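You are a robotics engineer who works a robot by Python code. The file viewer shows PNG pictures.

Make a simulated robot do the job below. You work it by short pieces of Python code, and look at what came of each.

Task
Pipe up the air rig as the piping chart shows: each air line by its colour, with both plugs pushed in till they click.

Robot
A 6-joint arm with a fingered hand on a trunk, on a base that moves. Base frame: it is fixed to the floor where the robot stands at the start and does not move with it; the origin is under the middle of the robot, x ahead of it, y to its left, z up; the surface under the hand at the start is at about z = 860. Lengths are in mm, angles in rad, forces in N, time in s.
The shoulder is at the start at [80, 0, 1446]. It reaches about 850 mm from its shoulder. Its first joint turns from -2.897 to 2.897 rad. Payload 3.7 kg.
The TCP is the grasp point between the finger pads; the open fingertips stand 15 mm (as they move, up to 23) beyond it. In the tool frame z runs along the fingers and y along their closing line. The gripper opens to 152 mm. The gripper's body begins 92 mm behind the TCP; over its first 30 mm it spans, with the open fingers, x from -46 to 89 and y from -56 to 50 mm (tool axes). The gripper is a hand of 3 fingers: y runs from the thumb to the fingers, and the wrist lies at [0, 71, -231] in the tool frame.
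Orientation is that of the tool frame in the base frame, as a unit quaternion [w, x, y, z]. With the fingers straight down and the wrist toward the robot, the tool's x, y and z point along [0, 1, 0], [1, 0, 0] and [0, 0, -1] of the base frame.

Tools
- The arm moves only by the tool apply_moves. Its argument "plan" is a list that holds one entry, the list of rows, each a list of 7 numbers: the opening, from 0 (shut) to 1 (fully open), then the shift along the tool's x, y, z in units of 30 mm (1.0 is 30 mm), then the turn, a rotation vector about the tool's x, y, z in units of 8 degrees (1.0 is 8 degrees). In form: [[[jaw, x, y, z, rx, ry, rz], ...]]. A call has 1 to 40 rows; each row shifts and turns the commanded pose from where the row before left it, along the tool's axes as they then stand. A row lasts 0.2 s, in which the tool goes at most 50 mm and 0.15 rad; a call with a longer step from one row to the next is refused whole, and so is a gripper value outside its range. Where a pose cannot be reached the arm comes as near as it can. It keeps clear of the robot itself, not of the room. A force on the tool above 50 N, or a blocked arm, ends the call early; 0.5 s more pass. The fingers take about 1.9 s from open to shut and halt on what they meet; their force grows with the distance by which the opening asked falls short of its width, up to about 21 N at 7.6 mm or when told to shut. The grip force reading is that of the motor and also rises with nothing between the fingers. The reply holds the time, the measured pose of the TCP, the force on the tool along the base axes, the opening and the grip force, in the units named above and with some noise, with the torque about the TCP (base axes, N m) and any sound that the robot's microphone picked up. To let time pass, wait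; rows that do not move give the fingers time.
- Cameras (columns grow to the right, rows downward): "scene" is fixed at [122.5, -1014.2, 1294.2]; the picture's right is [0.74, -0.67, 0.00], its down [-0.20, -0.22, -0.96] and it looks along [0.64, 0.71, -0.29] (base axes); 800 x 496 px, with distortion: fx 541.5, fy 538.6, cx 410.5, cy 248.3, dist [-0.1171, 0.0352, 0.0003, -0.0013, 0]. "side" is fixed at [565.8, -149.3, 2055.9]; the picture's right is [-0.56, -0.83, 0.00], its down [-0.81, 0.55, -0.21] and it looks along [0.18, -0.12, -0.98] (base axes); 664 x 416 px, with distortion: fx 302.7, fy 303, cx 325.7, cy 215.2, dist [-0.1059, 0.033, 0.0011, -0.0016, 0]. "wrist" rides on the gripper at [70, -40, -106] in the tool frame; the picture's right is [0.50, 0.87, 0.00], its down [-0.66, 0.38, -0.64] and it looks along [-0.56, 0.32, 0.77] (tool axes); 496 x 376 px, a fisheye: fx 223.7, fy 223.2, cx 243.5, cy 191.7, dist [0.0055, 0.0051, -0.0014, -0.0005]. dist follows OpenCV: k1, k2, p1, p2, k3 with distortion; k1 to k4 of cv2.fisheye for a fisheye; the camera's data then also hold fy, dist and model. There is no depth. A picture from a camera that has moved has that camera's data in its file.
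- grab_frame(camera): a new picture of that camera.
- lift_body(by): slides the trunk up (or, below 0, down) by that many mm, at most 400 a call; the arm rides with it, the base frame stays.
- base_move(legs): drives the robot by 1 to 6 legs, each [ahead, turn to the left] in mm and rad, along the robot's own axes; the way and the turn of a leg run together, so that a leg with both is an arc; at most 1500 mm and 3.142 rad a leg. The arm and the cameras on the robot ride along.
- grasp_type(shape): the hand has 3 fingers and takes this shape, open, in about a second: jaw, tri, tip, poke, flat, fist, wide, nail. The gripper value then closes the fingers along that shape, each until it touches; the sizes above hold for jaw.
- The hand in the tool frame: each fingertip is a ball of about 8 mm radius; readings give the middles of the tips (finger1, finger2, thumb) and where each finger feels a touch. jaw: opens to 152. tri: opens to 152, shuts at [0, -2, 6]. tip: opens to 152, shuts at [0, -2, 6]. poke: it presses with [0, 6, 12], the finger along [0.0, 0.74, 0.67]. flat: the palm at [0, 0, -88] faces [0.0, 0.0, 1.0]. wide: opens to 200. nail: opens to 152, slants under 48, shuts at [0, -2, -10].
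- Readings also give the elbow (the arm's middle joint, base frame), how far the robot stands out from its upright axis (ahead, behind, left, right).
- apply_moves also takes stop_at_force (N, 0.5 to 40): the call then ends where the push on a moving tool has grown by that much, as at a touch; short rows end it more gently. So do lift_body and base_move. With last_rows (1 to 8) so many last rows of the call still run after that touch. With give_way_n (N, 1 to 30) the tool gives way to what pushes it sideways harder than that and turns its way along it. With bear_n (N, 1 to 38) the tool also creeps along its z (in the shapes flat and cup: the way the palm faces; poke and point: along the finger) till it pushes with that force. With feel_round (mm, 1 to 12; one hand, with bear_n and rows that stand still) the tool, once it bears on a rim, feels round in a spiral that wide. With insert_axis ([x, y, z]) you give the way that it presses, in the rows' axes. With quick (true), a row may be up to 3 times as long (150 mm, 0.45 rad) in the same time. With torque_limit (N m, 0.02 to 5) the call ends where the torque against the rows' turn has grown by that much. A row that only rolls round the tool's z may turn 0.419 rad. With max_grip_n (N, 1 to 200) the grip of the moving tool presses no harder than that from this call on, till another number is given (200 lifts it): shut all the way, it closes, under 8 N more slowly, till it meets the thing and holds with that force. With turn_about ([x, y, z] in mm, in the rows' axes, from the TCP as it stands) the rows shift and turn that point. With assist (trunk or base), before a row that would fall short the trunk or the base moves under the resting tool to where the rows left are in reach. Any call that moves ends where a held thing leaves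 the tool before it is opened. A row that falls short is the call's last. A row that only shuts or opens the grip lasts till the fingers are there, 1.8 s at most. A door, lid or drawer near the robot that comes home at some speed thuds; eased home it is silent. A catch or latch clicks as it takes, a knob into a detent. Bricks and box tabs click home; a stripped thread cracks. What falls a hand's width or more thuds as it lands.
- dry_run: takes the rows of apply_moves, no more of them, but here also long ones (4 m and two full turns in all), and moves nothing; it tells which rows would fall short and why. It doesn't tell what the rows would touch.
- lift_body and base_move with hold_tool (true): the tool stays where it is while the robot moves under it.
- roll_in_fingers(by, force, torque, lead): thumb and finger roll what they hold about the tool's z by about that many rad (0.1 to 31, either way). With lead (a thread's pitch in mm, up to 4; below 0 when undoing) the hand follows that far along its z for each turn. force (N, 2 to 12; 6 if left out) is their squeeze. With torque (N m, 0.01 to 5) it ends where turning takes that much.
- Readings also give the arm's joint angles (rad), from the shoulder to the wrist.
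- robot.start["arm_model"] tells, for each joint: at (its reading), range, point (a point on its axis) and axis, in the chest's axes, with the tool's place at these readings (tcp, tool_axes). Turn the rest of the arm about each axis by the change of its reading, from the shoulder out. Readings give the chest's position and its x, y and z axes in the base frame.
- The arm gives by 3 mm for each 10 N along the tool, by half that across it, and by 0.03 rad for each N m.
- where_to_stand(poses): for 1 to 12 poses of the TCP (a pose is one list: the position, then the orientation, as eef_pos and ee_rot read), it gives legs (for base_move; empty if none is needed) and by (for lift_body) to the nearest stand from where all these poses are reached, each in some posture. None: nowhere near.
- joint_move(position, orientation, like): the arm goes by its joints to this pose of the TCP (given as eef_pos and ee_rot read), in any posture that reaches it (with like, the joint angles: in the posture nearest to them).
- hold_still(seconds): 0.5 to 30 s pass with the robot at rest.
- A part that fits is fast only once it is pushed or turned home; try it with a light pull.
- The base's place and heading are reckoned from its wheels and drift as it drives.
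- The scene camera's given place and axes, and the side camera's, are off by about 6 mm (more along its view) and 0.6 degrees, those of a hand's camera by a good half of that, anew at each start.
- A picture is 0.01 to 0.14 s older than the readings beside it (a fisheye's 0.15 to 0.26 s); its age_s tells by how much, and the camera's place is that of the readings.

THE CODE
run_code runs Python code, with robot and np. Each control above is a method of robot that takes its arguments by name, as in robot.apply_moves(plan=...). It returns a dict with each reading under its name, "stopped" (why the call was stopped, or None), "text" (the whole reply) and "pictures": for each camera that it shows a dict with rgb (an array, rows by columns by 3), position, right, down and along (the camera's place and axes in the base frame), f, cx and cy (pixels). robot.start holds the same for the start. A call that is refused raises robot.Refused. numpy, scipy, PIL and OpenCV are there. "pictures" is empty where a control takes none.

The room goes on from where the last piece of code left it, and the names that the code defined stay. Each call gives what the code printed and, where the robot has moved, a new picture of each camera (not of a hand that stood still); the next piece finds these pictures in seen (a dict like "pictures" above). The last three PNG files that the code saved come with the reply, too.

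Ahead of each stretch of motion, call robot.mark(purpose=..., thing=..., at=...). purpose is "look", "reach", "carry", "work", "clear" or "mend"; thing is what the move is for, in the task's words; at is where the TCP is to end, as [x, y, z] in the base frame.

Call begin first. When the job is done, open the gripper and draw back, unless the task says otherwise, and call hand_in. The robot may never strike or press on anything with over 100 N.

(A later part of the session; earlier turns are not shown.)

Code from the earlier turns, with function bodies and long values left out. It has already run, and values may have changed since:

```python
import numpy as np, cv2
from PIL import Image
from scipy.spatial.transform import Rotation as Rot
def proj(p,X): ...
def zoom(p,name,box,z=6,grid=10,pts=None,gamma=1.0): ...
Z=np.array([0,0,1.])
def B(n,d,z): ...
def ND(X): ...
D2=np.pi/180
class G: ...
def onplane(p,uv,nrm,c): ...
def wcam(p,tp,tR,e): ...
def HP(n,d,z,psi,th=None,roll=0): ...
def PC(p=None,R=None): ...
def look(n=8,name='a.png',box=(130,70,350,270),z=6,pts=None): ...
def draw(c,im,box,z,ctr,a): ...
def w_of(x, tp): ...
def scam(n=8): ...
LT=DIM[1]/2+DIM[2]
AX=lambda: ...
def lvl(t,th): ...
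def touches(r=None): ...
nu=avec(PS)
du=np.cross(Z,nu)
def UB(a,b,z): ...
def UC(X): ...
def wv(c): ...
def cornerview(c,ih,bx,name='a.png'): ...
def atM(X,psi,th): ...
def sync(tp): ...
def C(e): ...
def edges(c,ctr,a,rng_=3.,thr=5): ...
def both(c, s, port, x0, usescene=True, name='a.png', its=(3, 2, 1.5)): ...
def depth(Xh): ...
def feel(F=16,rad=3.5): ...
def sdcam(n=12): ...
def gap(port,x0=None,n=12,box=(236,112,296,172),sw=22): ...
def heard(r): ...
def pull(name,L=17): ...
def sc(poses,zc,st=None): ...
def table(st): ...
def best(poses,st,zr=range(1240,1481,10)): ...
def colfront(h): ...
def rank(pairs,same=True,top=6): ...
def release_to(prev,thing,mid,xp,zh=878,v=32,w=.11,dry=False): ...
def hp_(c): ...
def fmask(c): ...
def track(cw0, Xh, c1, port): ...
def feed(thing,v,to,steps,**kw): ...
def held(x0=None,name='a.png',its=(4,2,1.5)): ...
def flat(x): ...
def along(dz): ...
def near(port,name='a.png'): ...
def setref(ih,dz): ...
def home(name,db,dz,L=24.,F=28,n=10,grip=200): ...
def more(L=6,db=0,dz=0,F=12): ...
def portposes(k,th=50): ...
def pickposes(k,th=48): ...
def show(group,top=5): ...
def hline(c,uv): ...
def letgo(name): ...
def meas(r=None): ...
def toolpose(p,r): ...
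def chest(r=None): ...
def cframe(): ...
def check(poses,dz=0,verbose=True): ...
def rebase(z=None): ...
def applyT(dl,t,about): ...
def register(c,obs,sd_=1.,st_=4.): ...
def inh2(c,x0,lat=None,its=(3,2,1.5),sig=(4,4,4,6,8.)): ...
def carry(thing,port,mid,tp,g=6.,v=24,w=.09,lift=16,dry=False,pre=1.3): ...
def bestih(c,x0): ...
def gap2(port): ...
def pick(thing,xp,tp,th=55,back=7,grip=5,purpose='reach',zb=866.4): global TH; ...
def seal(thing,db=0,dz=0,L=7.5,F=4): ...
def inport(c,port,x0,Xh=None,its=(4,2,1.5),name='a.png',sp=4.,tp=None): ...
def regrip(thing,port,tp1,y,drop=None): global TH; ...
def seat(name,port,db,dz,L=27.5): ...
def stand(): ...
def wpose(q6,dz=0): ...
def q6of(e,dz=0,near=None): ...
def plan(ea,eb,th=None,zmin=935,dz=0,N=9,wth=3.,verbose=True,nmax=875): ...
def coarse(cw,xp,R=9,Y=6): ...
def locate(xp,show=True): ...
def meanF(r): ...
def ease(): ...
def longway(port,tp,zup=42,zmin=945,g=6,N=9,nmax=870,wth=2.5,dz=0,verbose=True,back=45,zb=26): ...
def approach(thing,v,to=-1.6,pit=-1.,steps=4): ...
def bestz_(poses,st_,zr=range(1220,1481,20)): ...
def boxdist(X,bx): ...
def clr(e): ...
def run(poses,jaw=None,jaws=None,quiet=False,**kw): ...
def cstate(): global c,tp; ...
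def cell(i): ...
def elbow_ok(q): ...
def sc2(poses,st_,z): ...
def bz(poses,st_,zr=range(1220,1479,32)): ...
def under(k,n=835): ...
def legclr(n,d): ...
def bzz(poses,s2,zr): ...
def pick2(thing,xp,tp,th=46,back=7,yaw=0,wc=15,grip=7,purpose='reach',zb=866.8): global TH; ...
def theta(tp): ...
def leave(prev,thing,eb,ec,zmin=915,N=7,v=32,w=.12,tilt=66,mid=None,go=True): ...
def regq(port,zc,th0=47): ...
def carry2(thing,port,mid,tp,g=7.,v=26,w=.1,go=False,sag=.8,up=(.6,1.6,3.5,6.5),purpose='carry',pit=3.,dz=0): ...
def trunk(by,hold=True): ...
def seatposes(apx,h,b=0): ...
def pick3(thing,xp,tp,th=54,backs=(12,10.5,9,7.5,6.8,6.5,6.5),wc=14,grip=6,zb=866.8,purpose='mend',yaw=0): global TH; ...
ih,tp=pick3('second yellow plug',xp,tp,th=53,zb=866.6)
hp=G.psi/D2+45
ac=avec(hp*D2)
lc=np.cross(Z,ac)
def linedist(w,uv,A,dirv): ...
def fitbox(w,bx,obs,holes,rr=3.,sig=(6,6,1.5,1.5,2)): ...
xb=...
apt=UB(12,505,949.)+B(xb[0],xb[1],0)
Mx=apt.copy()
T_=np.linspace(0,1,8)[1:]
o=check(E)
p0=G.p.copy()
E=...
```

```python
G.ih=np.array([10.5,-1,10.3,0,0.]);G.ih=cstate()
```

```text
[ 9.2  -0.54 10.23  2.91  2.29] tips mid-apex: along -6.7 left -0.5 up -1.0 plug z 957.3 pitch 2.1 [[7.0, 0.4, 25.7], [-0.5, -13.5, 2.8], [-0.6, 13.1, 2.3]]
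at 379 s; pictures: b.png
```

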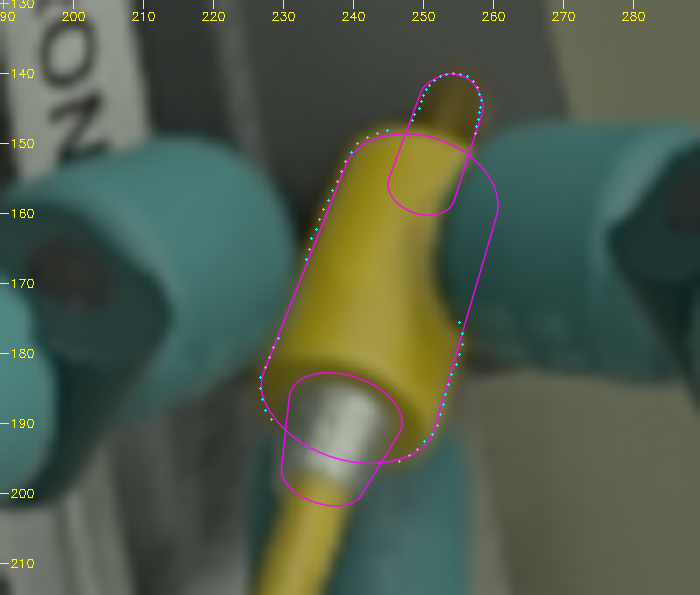

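```python
p0=G.p.copy();E=[(p0+ac*a+Z*z,G.R) for a,z in((.6,.3),(1.2,.8),(1.5,1.2),(1.5,1.5),(1.5,2),(1.5,4),(1.2,7),(1,8.5),(1,8.5))]
r=run(E,jaws=[G.jaw]*2+[0]*7,max_grip_n=8);G.ih=np.array([8.5,-.8,9,1.5,1.]);G.ih=cstate();print(touches())
```

```text
t 380.9 stop None ND [923.55 415.4  965.7 ] err [-1.1  -1.16  0.46] 0.005 F [-0.16 -0.16 -0.5 ] w 18.1 5.4 tips [[14.2, 8.5, 6.7], [-11.4, 6.6, 4.2], [0.2, -13.8, 4.8]] q [-0.862, 0.62, 0.0, 0.761, 0.922, -0.7, 0.178] chest z 1404.0
   > touch: [[8.1, 4.9, 7.3], [-5.3, 4.4, 4.0], [-0.3, -8.1, 3.8]]
   > joints allow a turn about the tool's z of: [0.698, -2.094]
[ 8.64 -0.73  8.98  1.08 -2.92] tips mid-apex: along -5.0 left 0.2 up 5.8 plug z 962.8 pitch -3.3 [[7.9, -0.3, 25.1], [-0.9, -11.4, 3.6], [-0.3, 12.1, 3.2]]
[array([ 6.55, -0.19, 18.11]), array([ 0.11, -6.46,  7.63]), array([-0.62,  6.86,  5.84])]
at 381 s; pictures: scene, wrist, side, b.png
```

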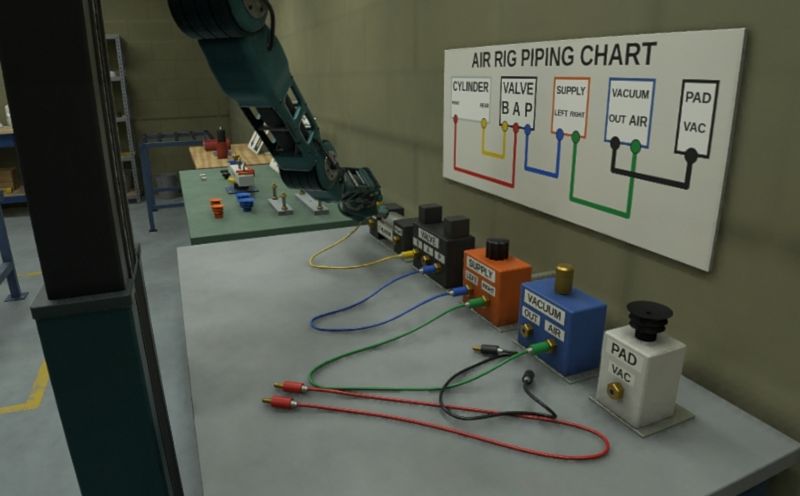

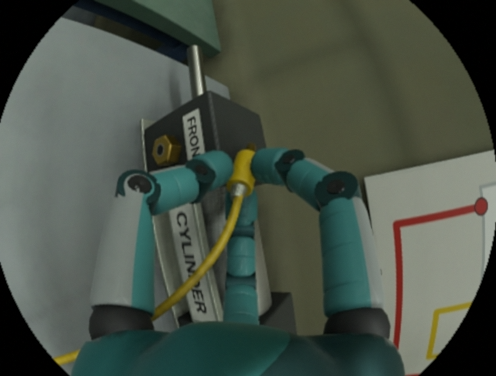

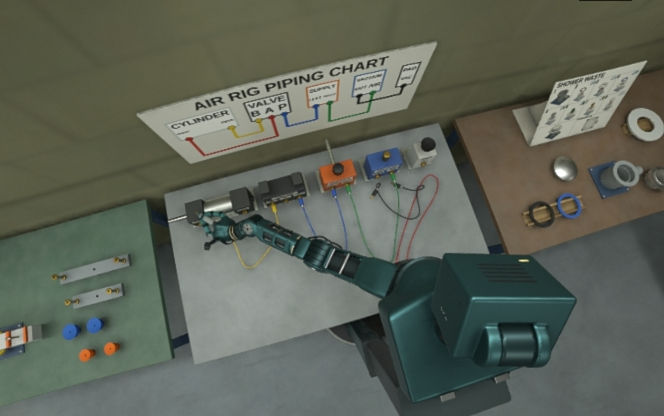

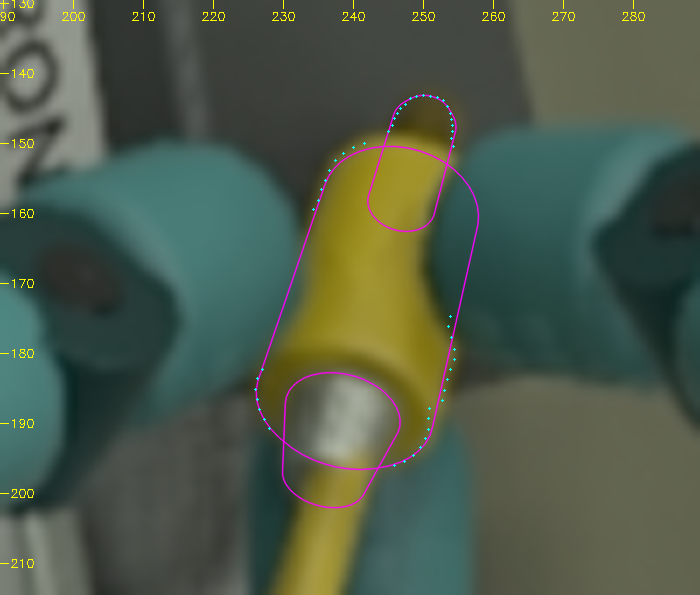

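```python
G.ih=np.array([8.2,-1,9.6,1,-4.])
mid=[atM(Mx-ac*24+Z*961,hp-2,75),HP(876,360,950,28,76),HP(858,300,912,10,77)]
G.r['text']=G.r['text'].replace('mean force','mf')
P=carry2('second yellow plug to CYLINDER REAR','REAR',mid,tp,g=9,sag=0,up=(2,),pit=-4.5)
r=carry2('second yellow plug to CYLINDER REAR','REAR',mid,tp,g=9,sag=0,up=(2,),pit=-4.5,go=True)
if isinstance(r,dict) and not r['stopped']:
    ih,Xh,tp=gap('REAR',G.ih,box=(205,115,295,210))
```

```text
rows 14 min margin 0.41 min elbow z 1083.0 min q4 0.76 max dq 0.34 end [-1.21  0.32  0.96 -1.1  -0.53  2.59]
every row is in reach [{}, {}, {}, {}]
[0.73 0.79 0.92 1.07 1.16 1.21 1.21 1.19 0.98 0.68 0.43 0.41 0.41 0.41] [0.62 0.59 0.51 0.42 0.35 0.3  0.27 0.25 0.24 0.25 0.29 0.31 0.32 0.32]
every row is in reach [{}, {}, {}, {}]
stop None [] F [-0.57 -0.82 -0.9 ] w 18.7 5.3 r [14.5 13.2 13.8] touch [array([ 6.28,  0.64, 18.65]), array([-0.04, -6.71,  6.38]), array([-0.17,  7.3 ,  6.29])] q [-1.201, 0.311, 0.0, 0.981, -1.084, -0.524, 2.566]
hole [1.  0.5] 144 Xh-map [1.14 0.42 0.  ] 
ih [ 8.34 -0.29  9.74  3.58  0.47] [0.47 0.25 0.29 0.65 0.67] f1 [ 5.51 -0.79 23.57] 
tip-hole [-8.75  1.75  3.67] yaw,pitch [2.8 5.4] z of 3 readings [906.6 904.7 903.2]
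at 384 s; pictures: scene, wrist, side, a.png
```

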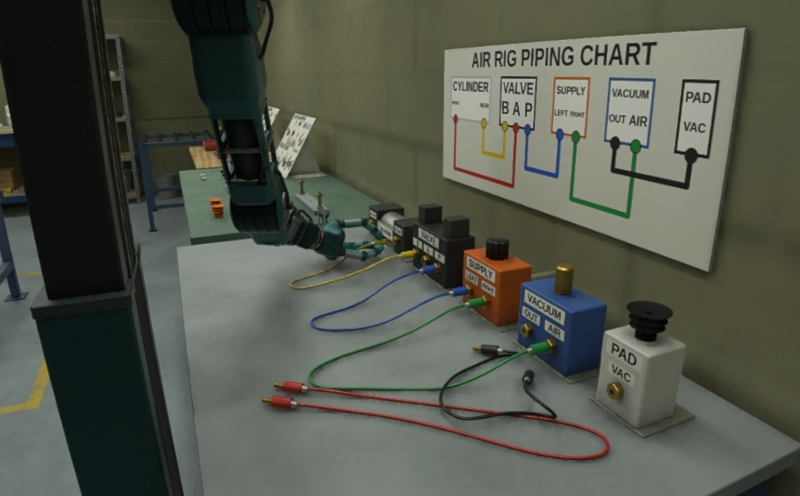

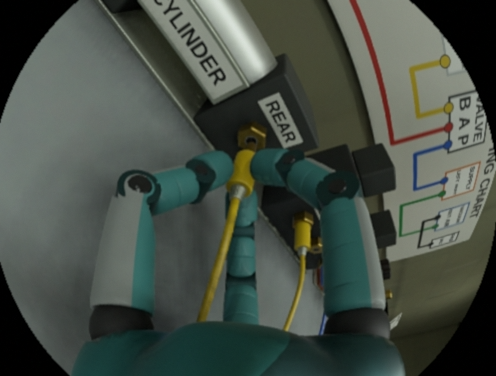

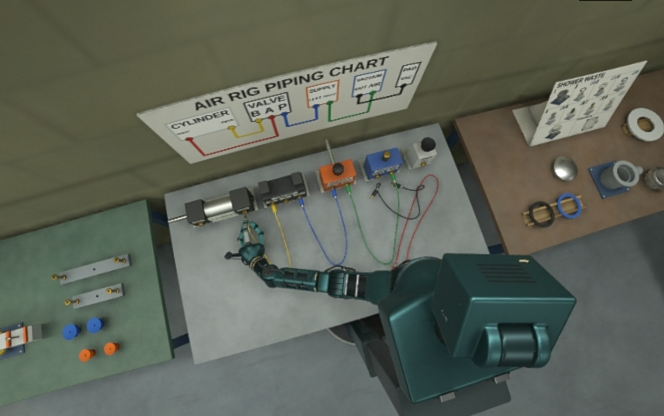

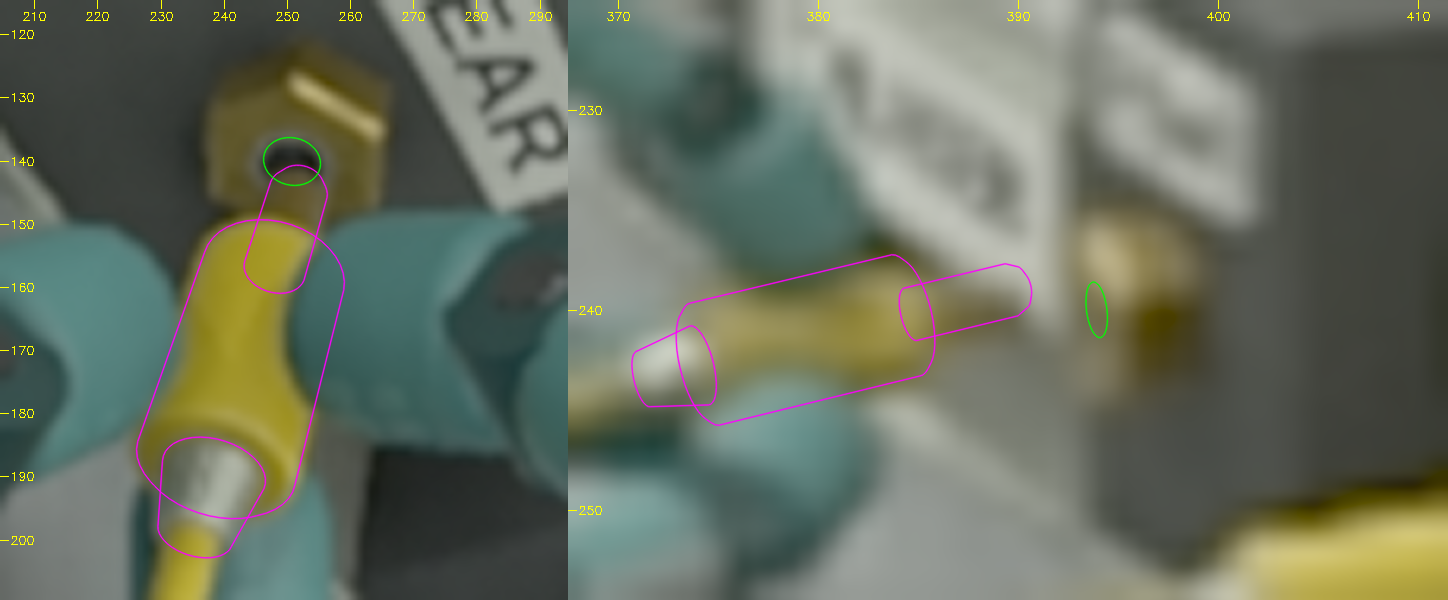

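```python
v=setref(ih,-.2)
r=approach('second yellow plug into CYLINDER REAR',v,to=-2,pit=0,steps=4)
v,tp1=near('REAR')
```

```text
tip-hole used [-8.43  1.58  3.47]
track 2166 corr [-0.36  0.89 -0.39  0.01 -0.   -0.  ] rms 0.02 of 0.181
tip-hole [-3.72  1.37 -1.31] shift in hand [ 0.26  0.12 -0.28  0.48 -2.65] F [-0.35 -0.85 -0.2 ] w 17.6 5.8 [[7.3, -0.5, 24.0], [-0.9, -11.4, 3.6], [-0.3, 12.1, 3.2]]
at 386 s; pictures: scene, wrist, side, a.png
```

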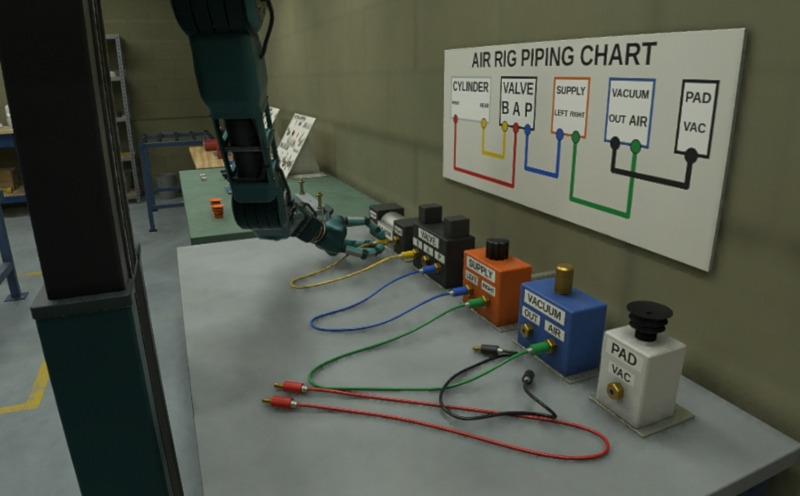

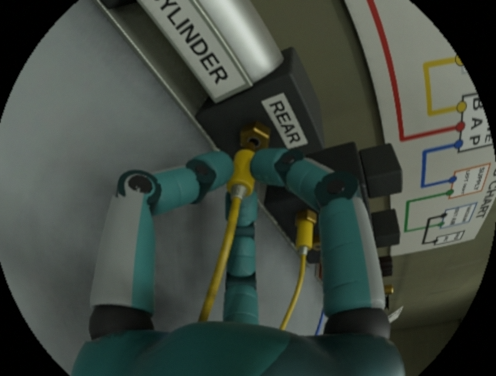

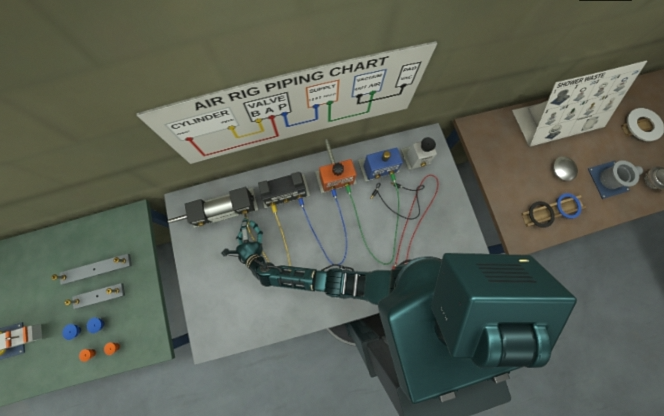

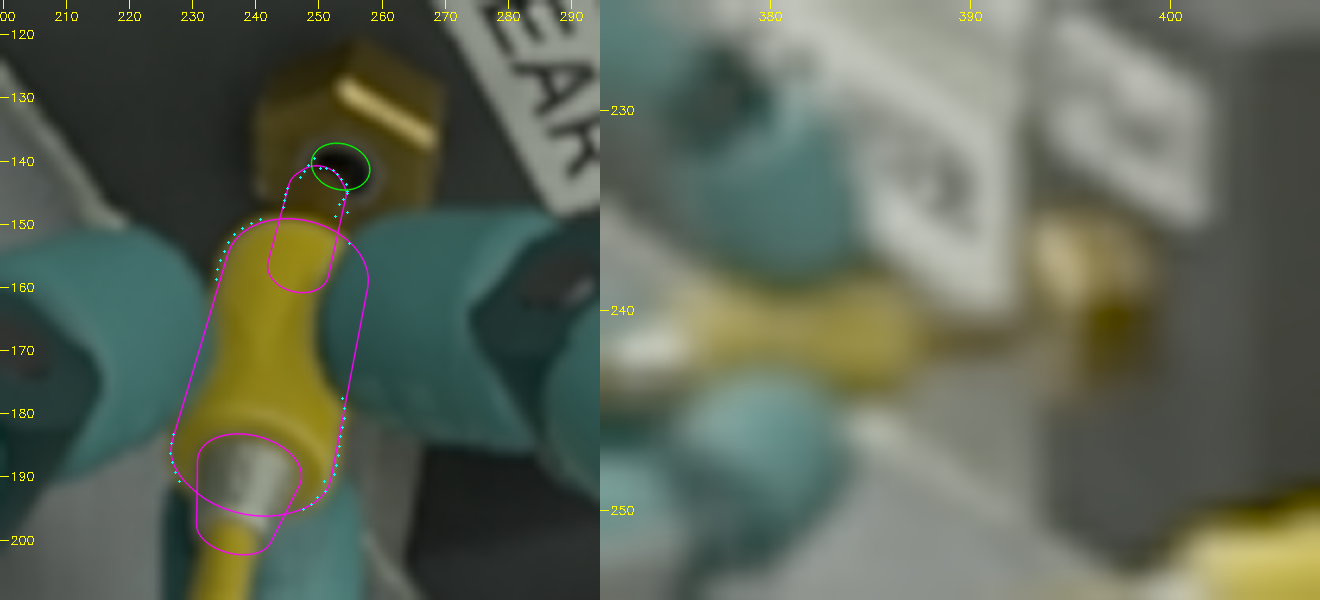

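```python
r=feed('second yellow plug into CYLINDER REAR',v+[0,.1,-.3],5.5,8,stop_at_force=3);print(r['stopped'],heard(r))
v,tp1=near('REAR')
```

```text
stopped in row 7: the force on the tool changed by as much as was asked; the commanded pose now lies on the row's line, as far along as the tool got []
track 2082 corr [ 0.2   0.16 -1.15 -0.14 -0.07 -0.01] rms 0.02 of 0.181
tip-hole [-0.33 -1.46  0.75] shift in hand [-1.01  0.01 -0.03  0.37 -2.93] F [-0.66  0.73 -0.3 ] w 18.8 8.4 [[4.6, 0.5, 24.7], [-0.9, -11.4, 3.6], [-1.4, 12.2, 3.2]]
at 388 s; pictures: scene, wrist, side, a.png
```

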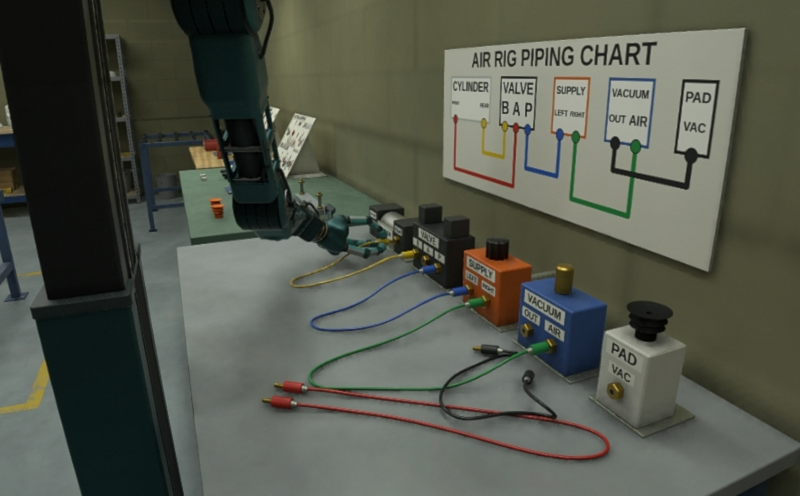

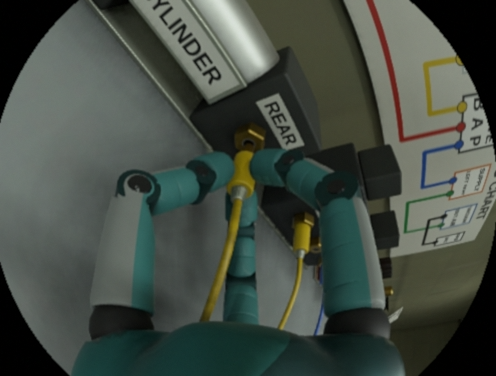

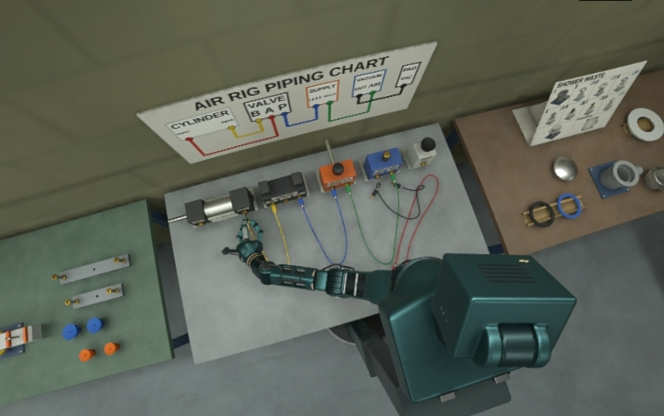

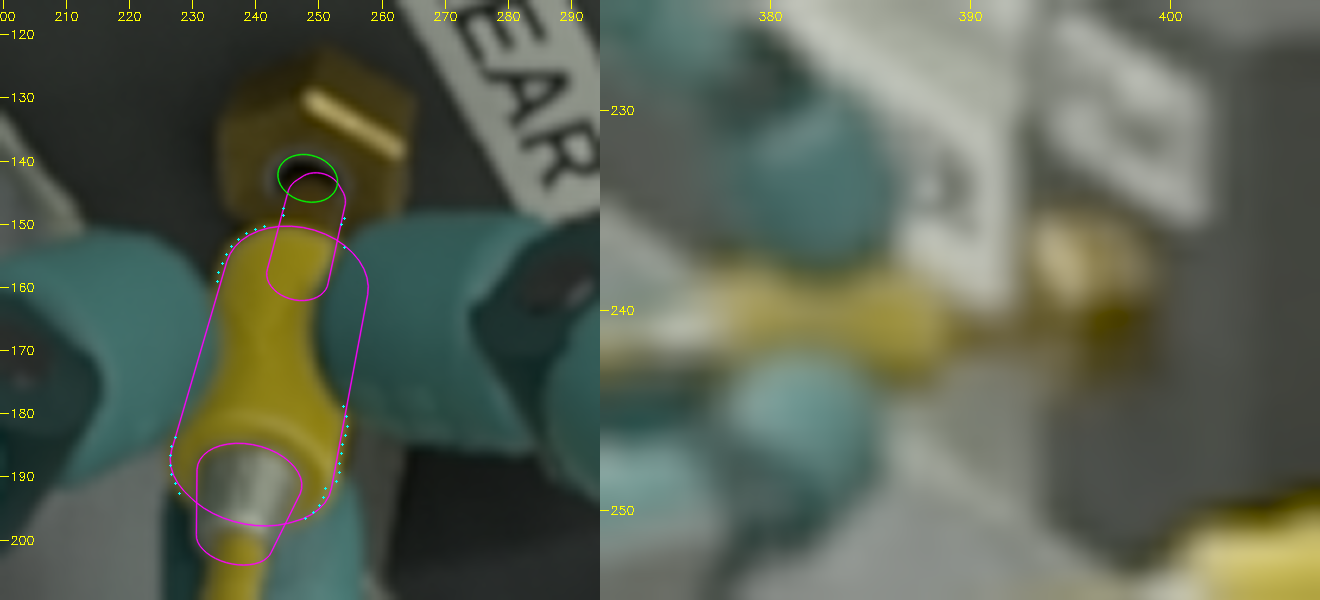

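```python
p0=G.p.copy();r=run([(p0-AX()*.8+du*.6,G.R),(p0-AX()*.6+du*1.5-Z*.3,G.R),(p0+du*1.5-Z*.3,G.R),(p0+du*1.5-Z*.3,G.R)],quiet=True)
v,tp1=near('REAR')
```

```text
track 2017 corr [-0.35  0.59  0.05  0.02 -0.05 -0.03] rms 0.02 of 0.179
tip-hole [-0.92  1.32 -0.56] shift in hand [-0.78  0.02 -0.18  0.34 -5.13] F [ 0.22 -0.03 -0.9 ] w 18.4 5.6 [[5.5, -0.4, 24.7], [-0.9, -11.4, 3.6], [-1.4, 12.2, 3.2]]
at 389 s; pictures: scene, wrist, side, a.png
```

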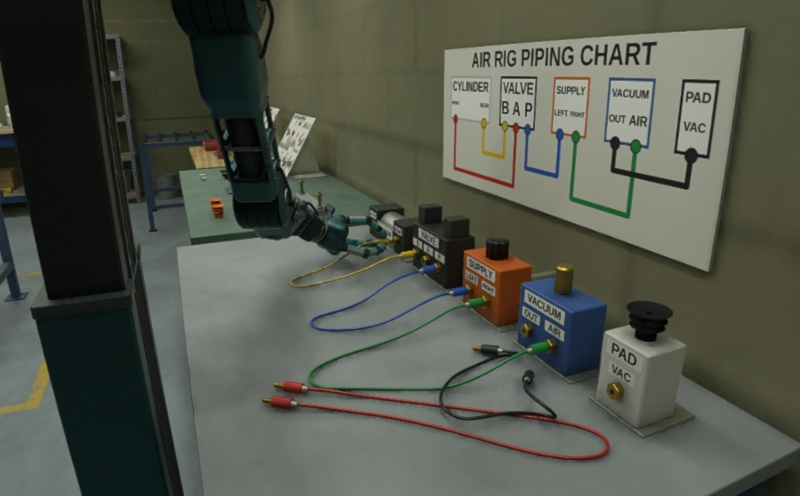

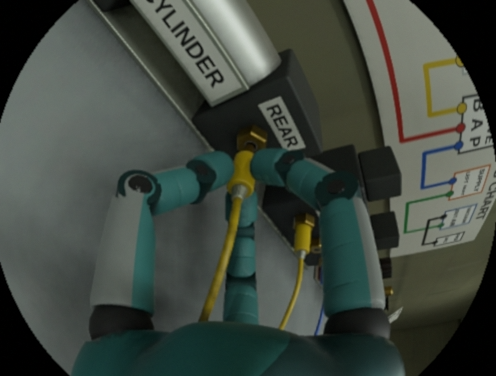

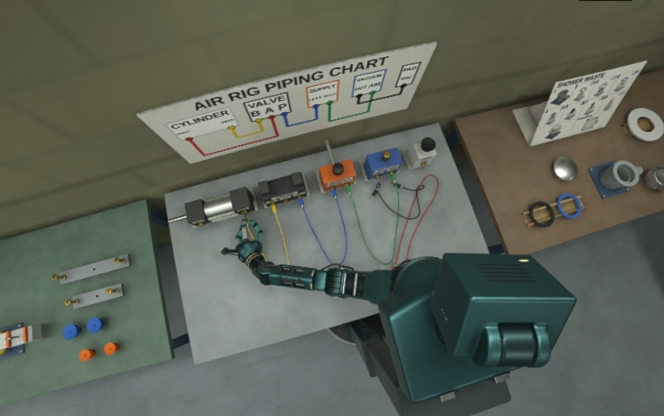

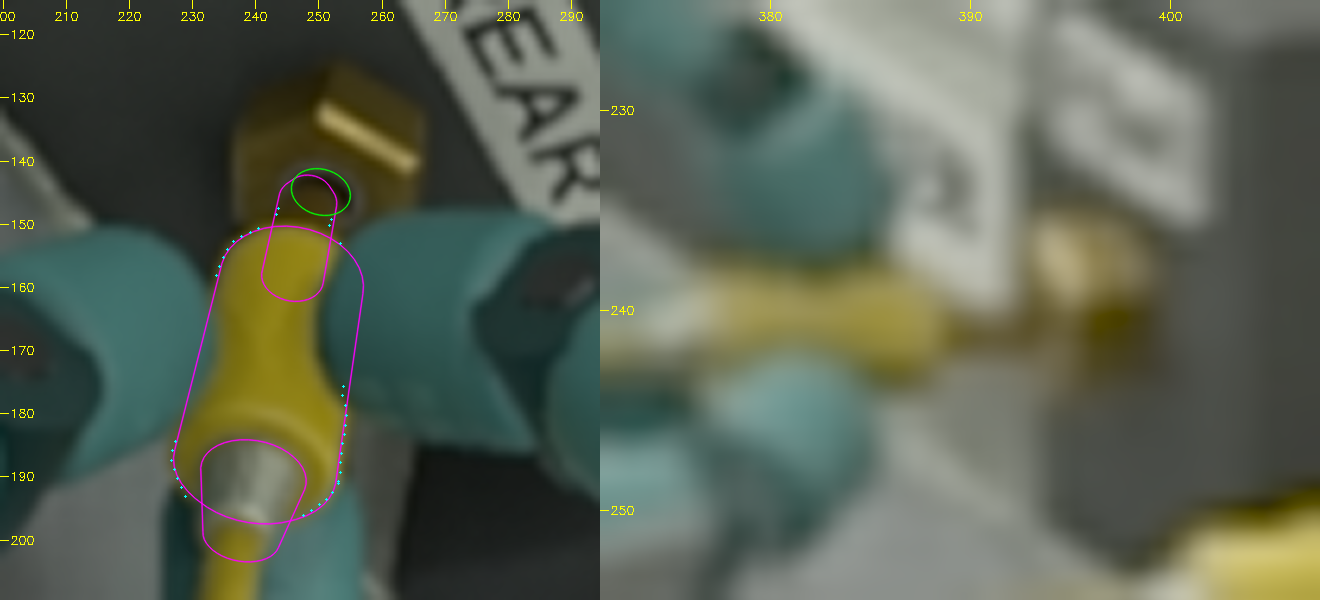

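```python
r=feed('second yellow plug into CYLINDER REAR',np.array([-.5,.3,-1.1]),6.5,7,stop_at_force=4);print(r['stopped'],heard(r))
v,tp1=near('REAR')
```

```text
stopped in row 6: the force on the tool changed by as much as was asked; the commanded pose now lies on the row's line, as far along as the tool got []
track 1959 corr [ 0.12  0.92 -0.83 -0.01 -0.07 -0.02] rms 0.02 of 0.18
tip-hole [-0.37  0.85 -0.1 ] shift in hand [-2.74 -0.09  0.36  0.58 -6.46] F [-1.74 -0.15 -0.4 ] w 18.3 7.8 [[5.8, 0.4, 23.8], [-1.1, -11.9, 4.0], [-0.6, 11.3, 3.5]]
at 391 s; pictures: scene, wrist, side, a.png
```

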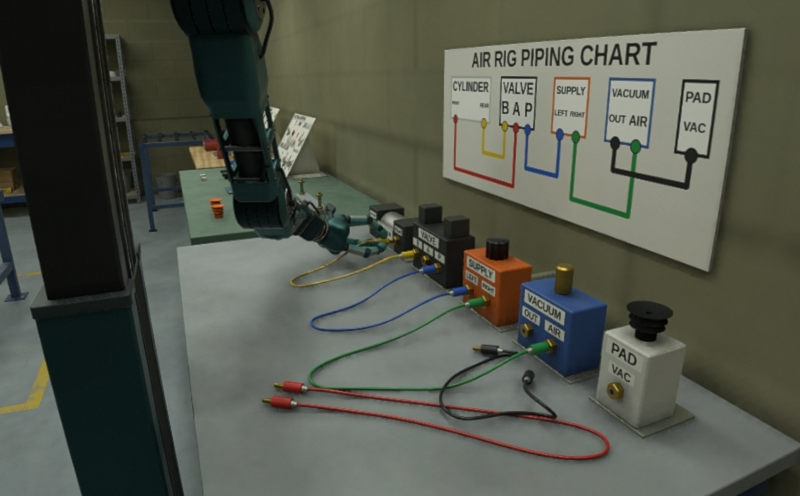

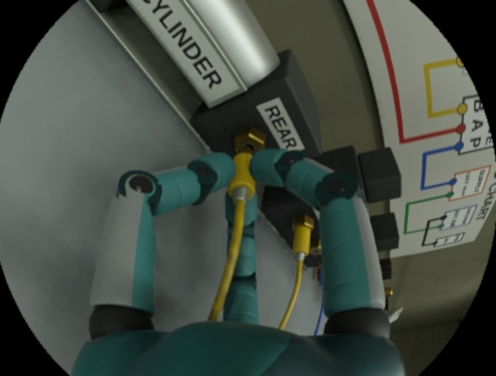

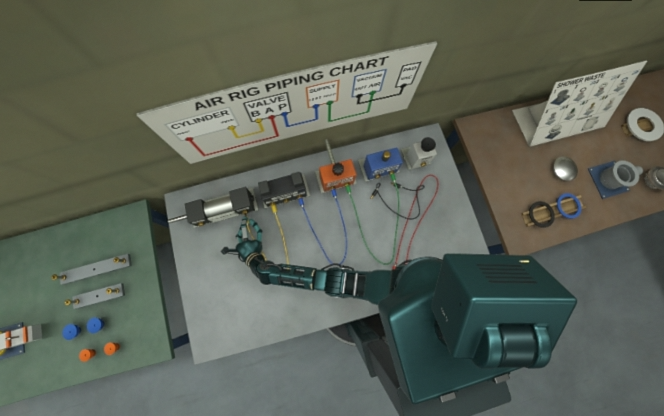

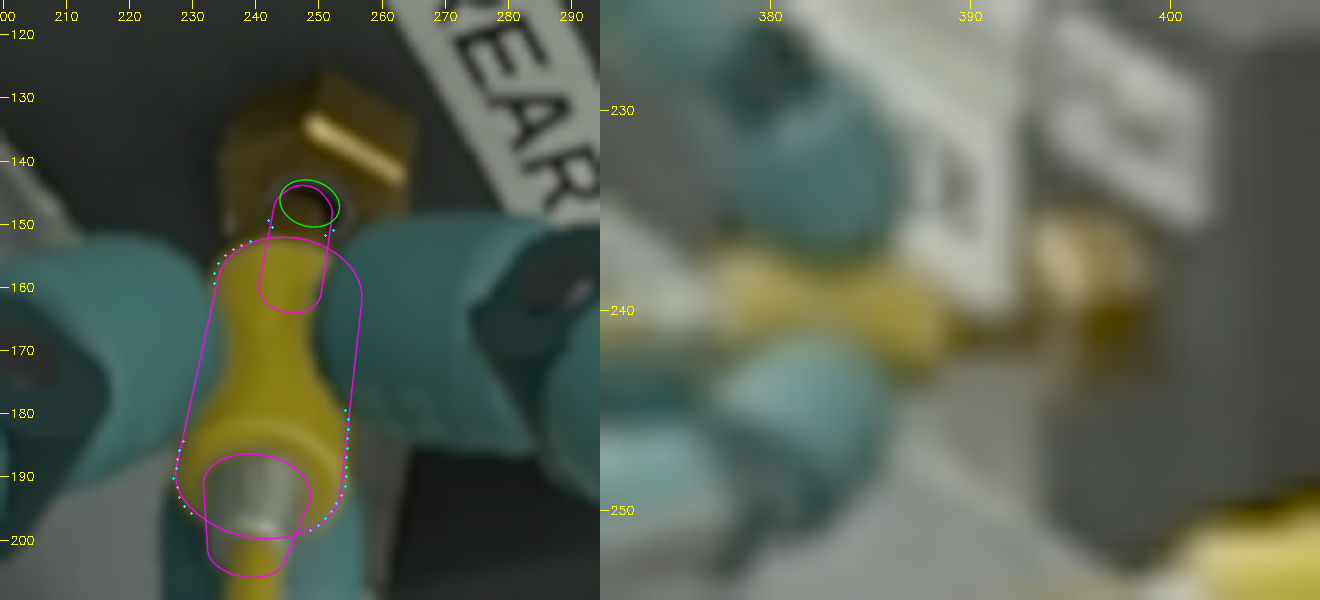

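```python
c=look(24,name=None);s=scam(20);cw1=wcam(c['raw'],*tp1,G.we);Xh=G.ref[1]
cc,f,t_=inh2(c,G.ihn+[0,0,0,0,-2],its=(2,1.5,1.5),sig=(4,4,4,8,12.));ct,ax=w_of(f[0],tp1);print(f[0],f[2],'tip-hole',UC(ct+ax*LT)-UC(Xh),'yaw pitch',np.degrees([np.arctan2(ax@du,ax@nu),np.arcsin(ax[2])]).round(1))
def enh(c,box,z,hi=70):
    x0,y0,x1,y1=box;im=cv2.resize(c['rgbf'][y0:y1,x0:x1],None,fx=z,fy=z,interpolation=cv2.INTER_CUBIC);return (np.clip(im/hi,0,1)**.8*255).astype(np.uint8).copy()
box=np.array((230,130,266,166));a=enh(cw1,box,18,75);b=a.copy();draw(cw1,b,box,18,ct,ax)
t=np.linspace(0,2*np.pi,40);ring=lambda X_,r:X_+r*(np.outer(np.cos(t),du)+np.outer(np.sin(t),Z))
for rr in(3.5,5.5):cv2.polylines(b,[((proj(cw1,ring(Xh,rr))-box[:2]+.5)*18*16).astype(np.int32)],True,(0,255,0),1,cv2.LINE_AA,4)
Image.fromarray(np.hstack([a,b])).save('a.png')
X=G.X['REAR'];bx=np.array((368,228,402,250));im=zoom(s,None,bx,24,gamma=.7);i2=im.copy();draw(s,i2,bx,24,ct+X-Xh,ax);cv2.polylines(i2,[((proj(s,ring(X,3.5))-bx[:2]+.5)*24*16).astype(np.int32)],True,(0,255,0),1,cv2.LINE_AA,4)
Image.fromarray(np.hstack([im,i2])).save('b.png')
```

```text
[ 5.49 -0.54  9.93  4.98 -6.49] [0.42 0.25 0.27 0.61 0.53] tip-hole [-0.84  1.28 -0.34] yaw pitch [ 1.7 -5.8]
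at 391 s; pictures: a.png, b.png
```

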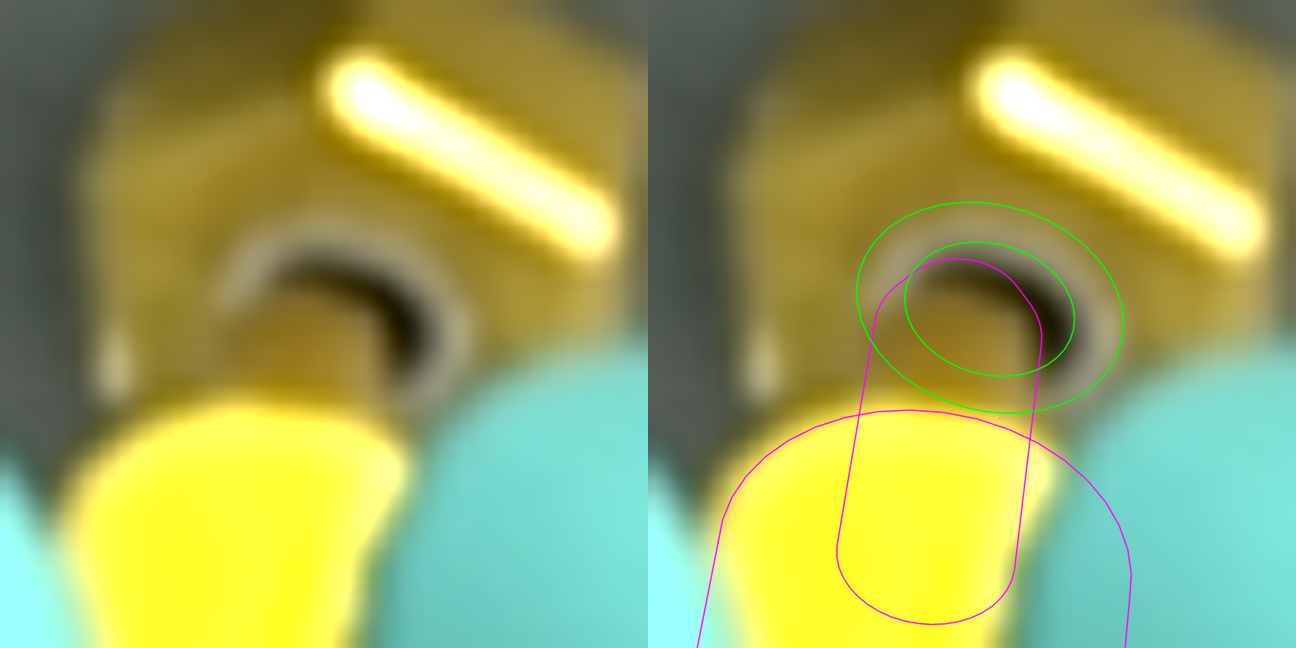

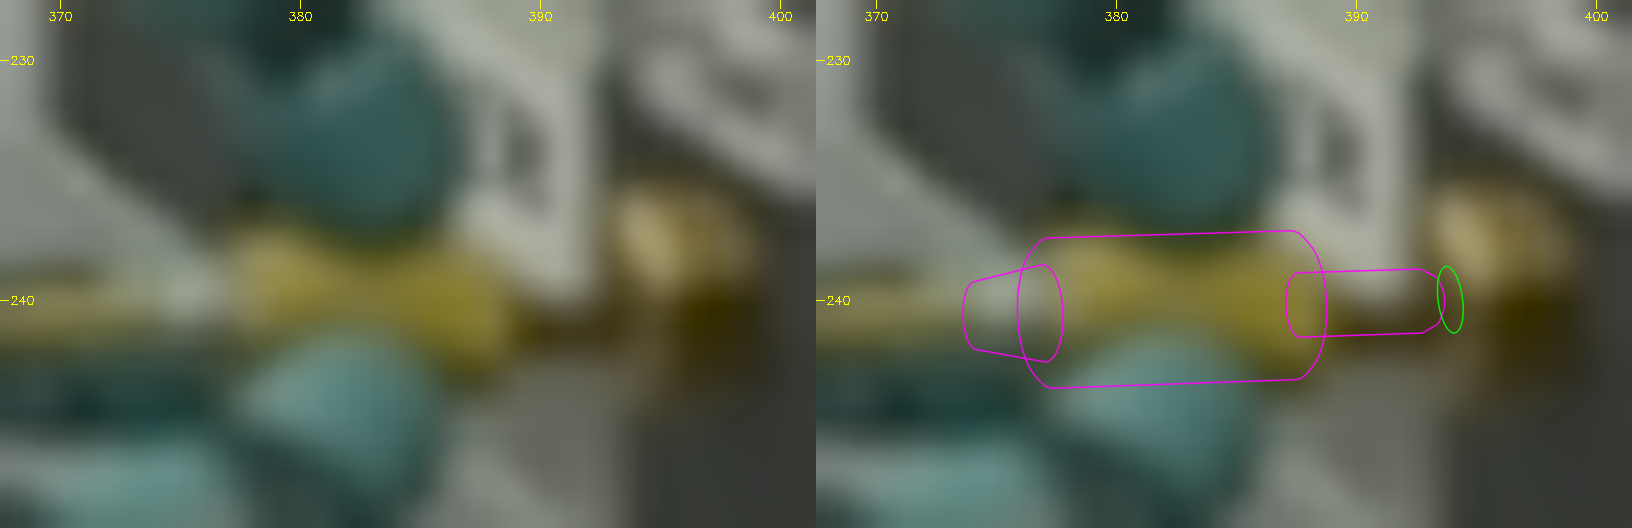

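```python
tip=ct+ax*LT;u0=proj(cw1,tip)[0];u1=u0+np.array([-.45,1.6])
print('px per mm  z',proj(cw1,tip+Z)[0]-u0,'d',proj(cw1,tip+du)[0]-u0,'n',proj(cw1,tip+nu)[0]-u0)
for dep in(-.5,.3,1.):print(dep,UC(onplane(cw1,u1,nu,Xh@nu+dep))-UC(Xh))
print('theta',theta(tp1)/D2,'ref-hole',UC(PC(*tp1))-UC(Xh),touches())
```

```text
px per mm  z [ 1.17 -0.4 ] d [-0.69 -1.  ] n [ 0.26 -0.84]
-0.5 [-0.5  -0.11 -1.63]
0.3 [ 0.3  -0.61 -2.1 ]
1.0 [ 1.   -1.05 -2.52]
theta 74.73362954053817 ref-hole [-36.07   1.17  -7.31] [array([ 4.65, -0.16, 17.67]), array([ 0.25, -6.71,  6.3 ]), array([0.36, 5.77, 6.7 ])]
at 391 s; pictures: none, as the robot has not moved
```

```python
def turn(about,rv,t,tp):
    M=Rot.from_rotvec(rv).as_matrix();return (G.p+(M@(tp[0]-about)+about-tp[0])+t,M@G.R)
E=[turn(ct,-du*a*D2,-AX()*b+Z*z,tp1) for a,b,z in((0,1.4,0),(2.5,2.2,-.3),(5,2.2,-.7),(6,2,-1),(6,2,-1))]
r=run(E,quiet=True)
def near2(port,x0=None):
    cw0,Xh,ih0,tp0=G.ref;c1=look(20,name=None);tp1=track(cw0,Xh,c1,port);cw1=wcam(c1['raw'],*tp1,G.we)
    cc,f,t_=inh2(c1,G.ihn if x0 is None else x0,its=(2.5,1.5,1.5),sig=(4,4,4,6,12.));G.ihn=f[0];ct,ax=w_of(f[0],tp1);v=UC(ct+ax*LT)-UC(Xh)
    print(f[0],'tip-hole',v,'yaw pitch',np.degrees([np.arctan2(ax@du,ax@nu),np.arcsin(ax[2])]).round(1),'ref-hole',UC(PC(*tp1))-UC(Xh),'theta %.1f'%(theta(tp1)/D2),'F',ND(np.array(G.r['force'])),G.r['grip_force'])
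    u=proj(cw1,Xh)[0].astype(int);box=np.array((u[0]-18,u[1]-15,u[0]+16,u[1]+19));hi=np.percentile(cw1['rgbf'][u[1]-8:u[1]+4,u[0]-8:u[0]+8].max(-1),80)*1.25;a=enh(cw1,box,16,hi);b=a.copy();draw(cw1,b,box,16,ct,ax)
    cv2.polylines(b,[((proj(cw1,ring(Xh,3.5))-box[:2]+.5)*16*16).astype(np.int32)],True,(0,255,0),1,cv2.LINE_AA,4)
    s=scam(12);X=G.X[port];u=proj(s,X-AX()*14)[0].astype(int);bx=np.array((u[0]-17,u[1]-17,u[0]+17,u[1]+17));i2=zoom(s,None,bx,16,gamma=.7);draw(s,i2,bx,16,ct+X-Xh,ax)
    Image.fromarray(np.hstack([a,b,i2])).save('a.png');G.nr=(cw1,ct,ax);return v,tp1
v,tp1=near2('REAR',G.ihn+[0,0,0,0,-3])
```

```text
track 2025 corr [-0.17  0.78 -0.06  0.02  0.08  0.03] rms 0.019 of 0.181
[ 6.32 -0.26  9.75  6.18 -6.86] tip-hole [-2.28  1.67  1.4 ] yaw pitch [ 2.8 -0.7] ref-hole [-37.51   0.78  -8.6 ] theta 80.2 F [-1.17  0.03  0.  ] 5.2
at 392 s; pictures: scene, wrist, side, a.png
```

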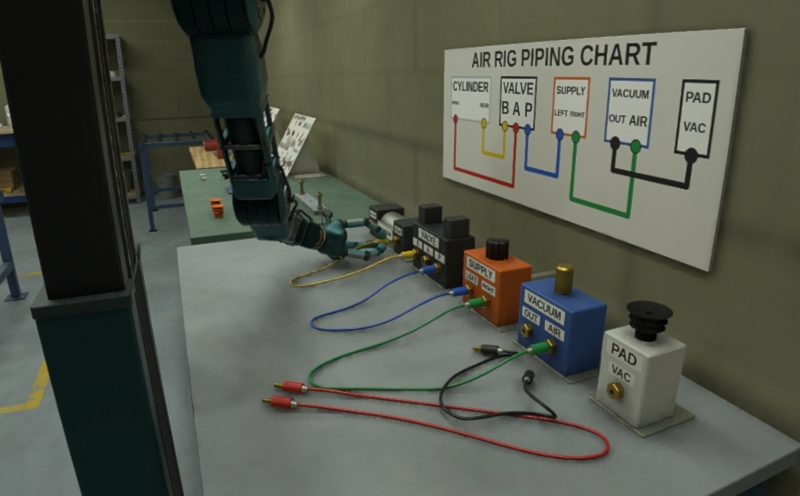

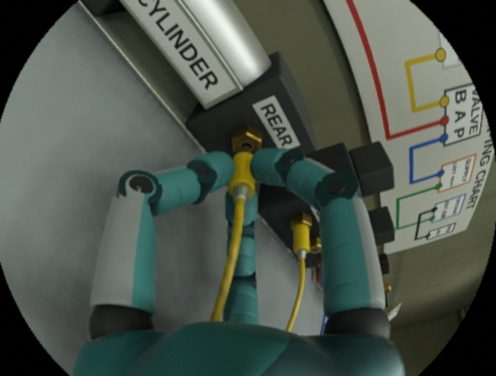

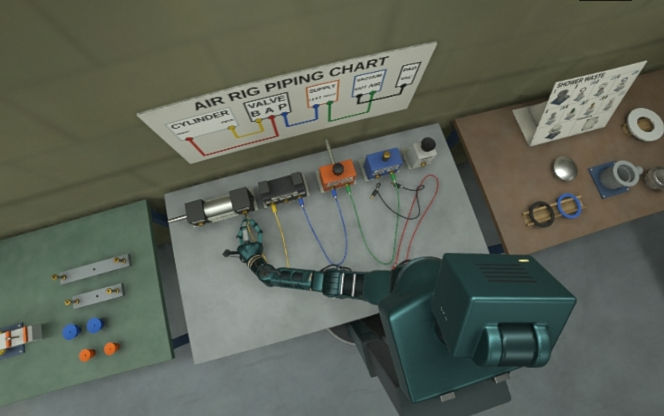

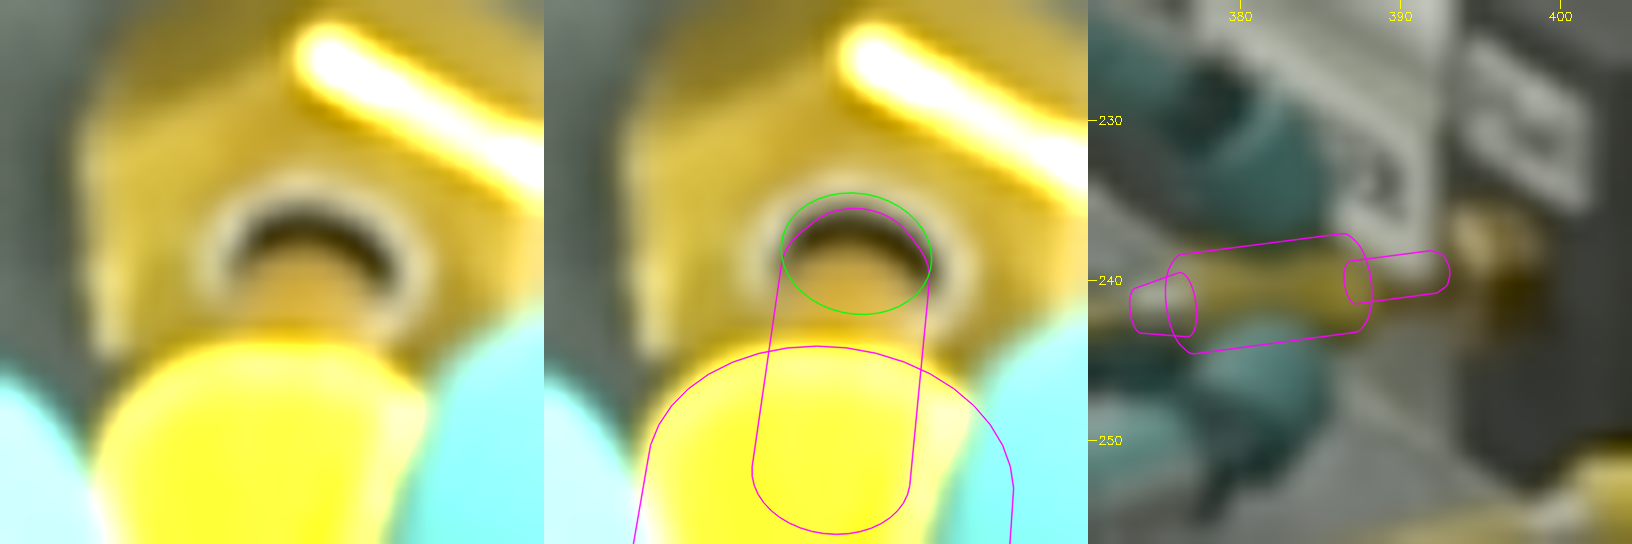

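```python
r=feed('second yellow plug into CYLINDER REAR',np.array([-1.2,-.35,-.45]),6.5,7,stop_at_force=4);print(r['stopped'],heard(r))
v,tp1=near2('REAR')
```

```text
stopped in row 5: the force on the tool changed by as much as was asked; the commanded pose now lies on the row's line, as far along as the tool got []
track 1921 corr [-0.05  0.24 -0.76 -0.06 -0.15 -0.04] rms 0.019 of 0.18
[ 5.32 -0.29 10.    5.36 -7.93] tip-hole [-1.48  2.78  0.12] yaw pitch [ 1.9 -1.6] ref-hole [-35.66   2.36  -9.59] theta 80.4 F [-1.55 -0.09 -1.2 ] 7.7
at 394 s; pictures: scene, wrist, side, a.png
```

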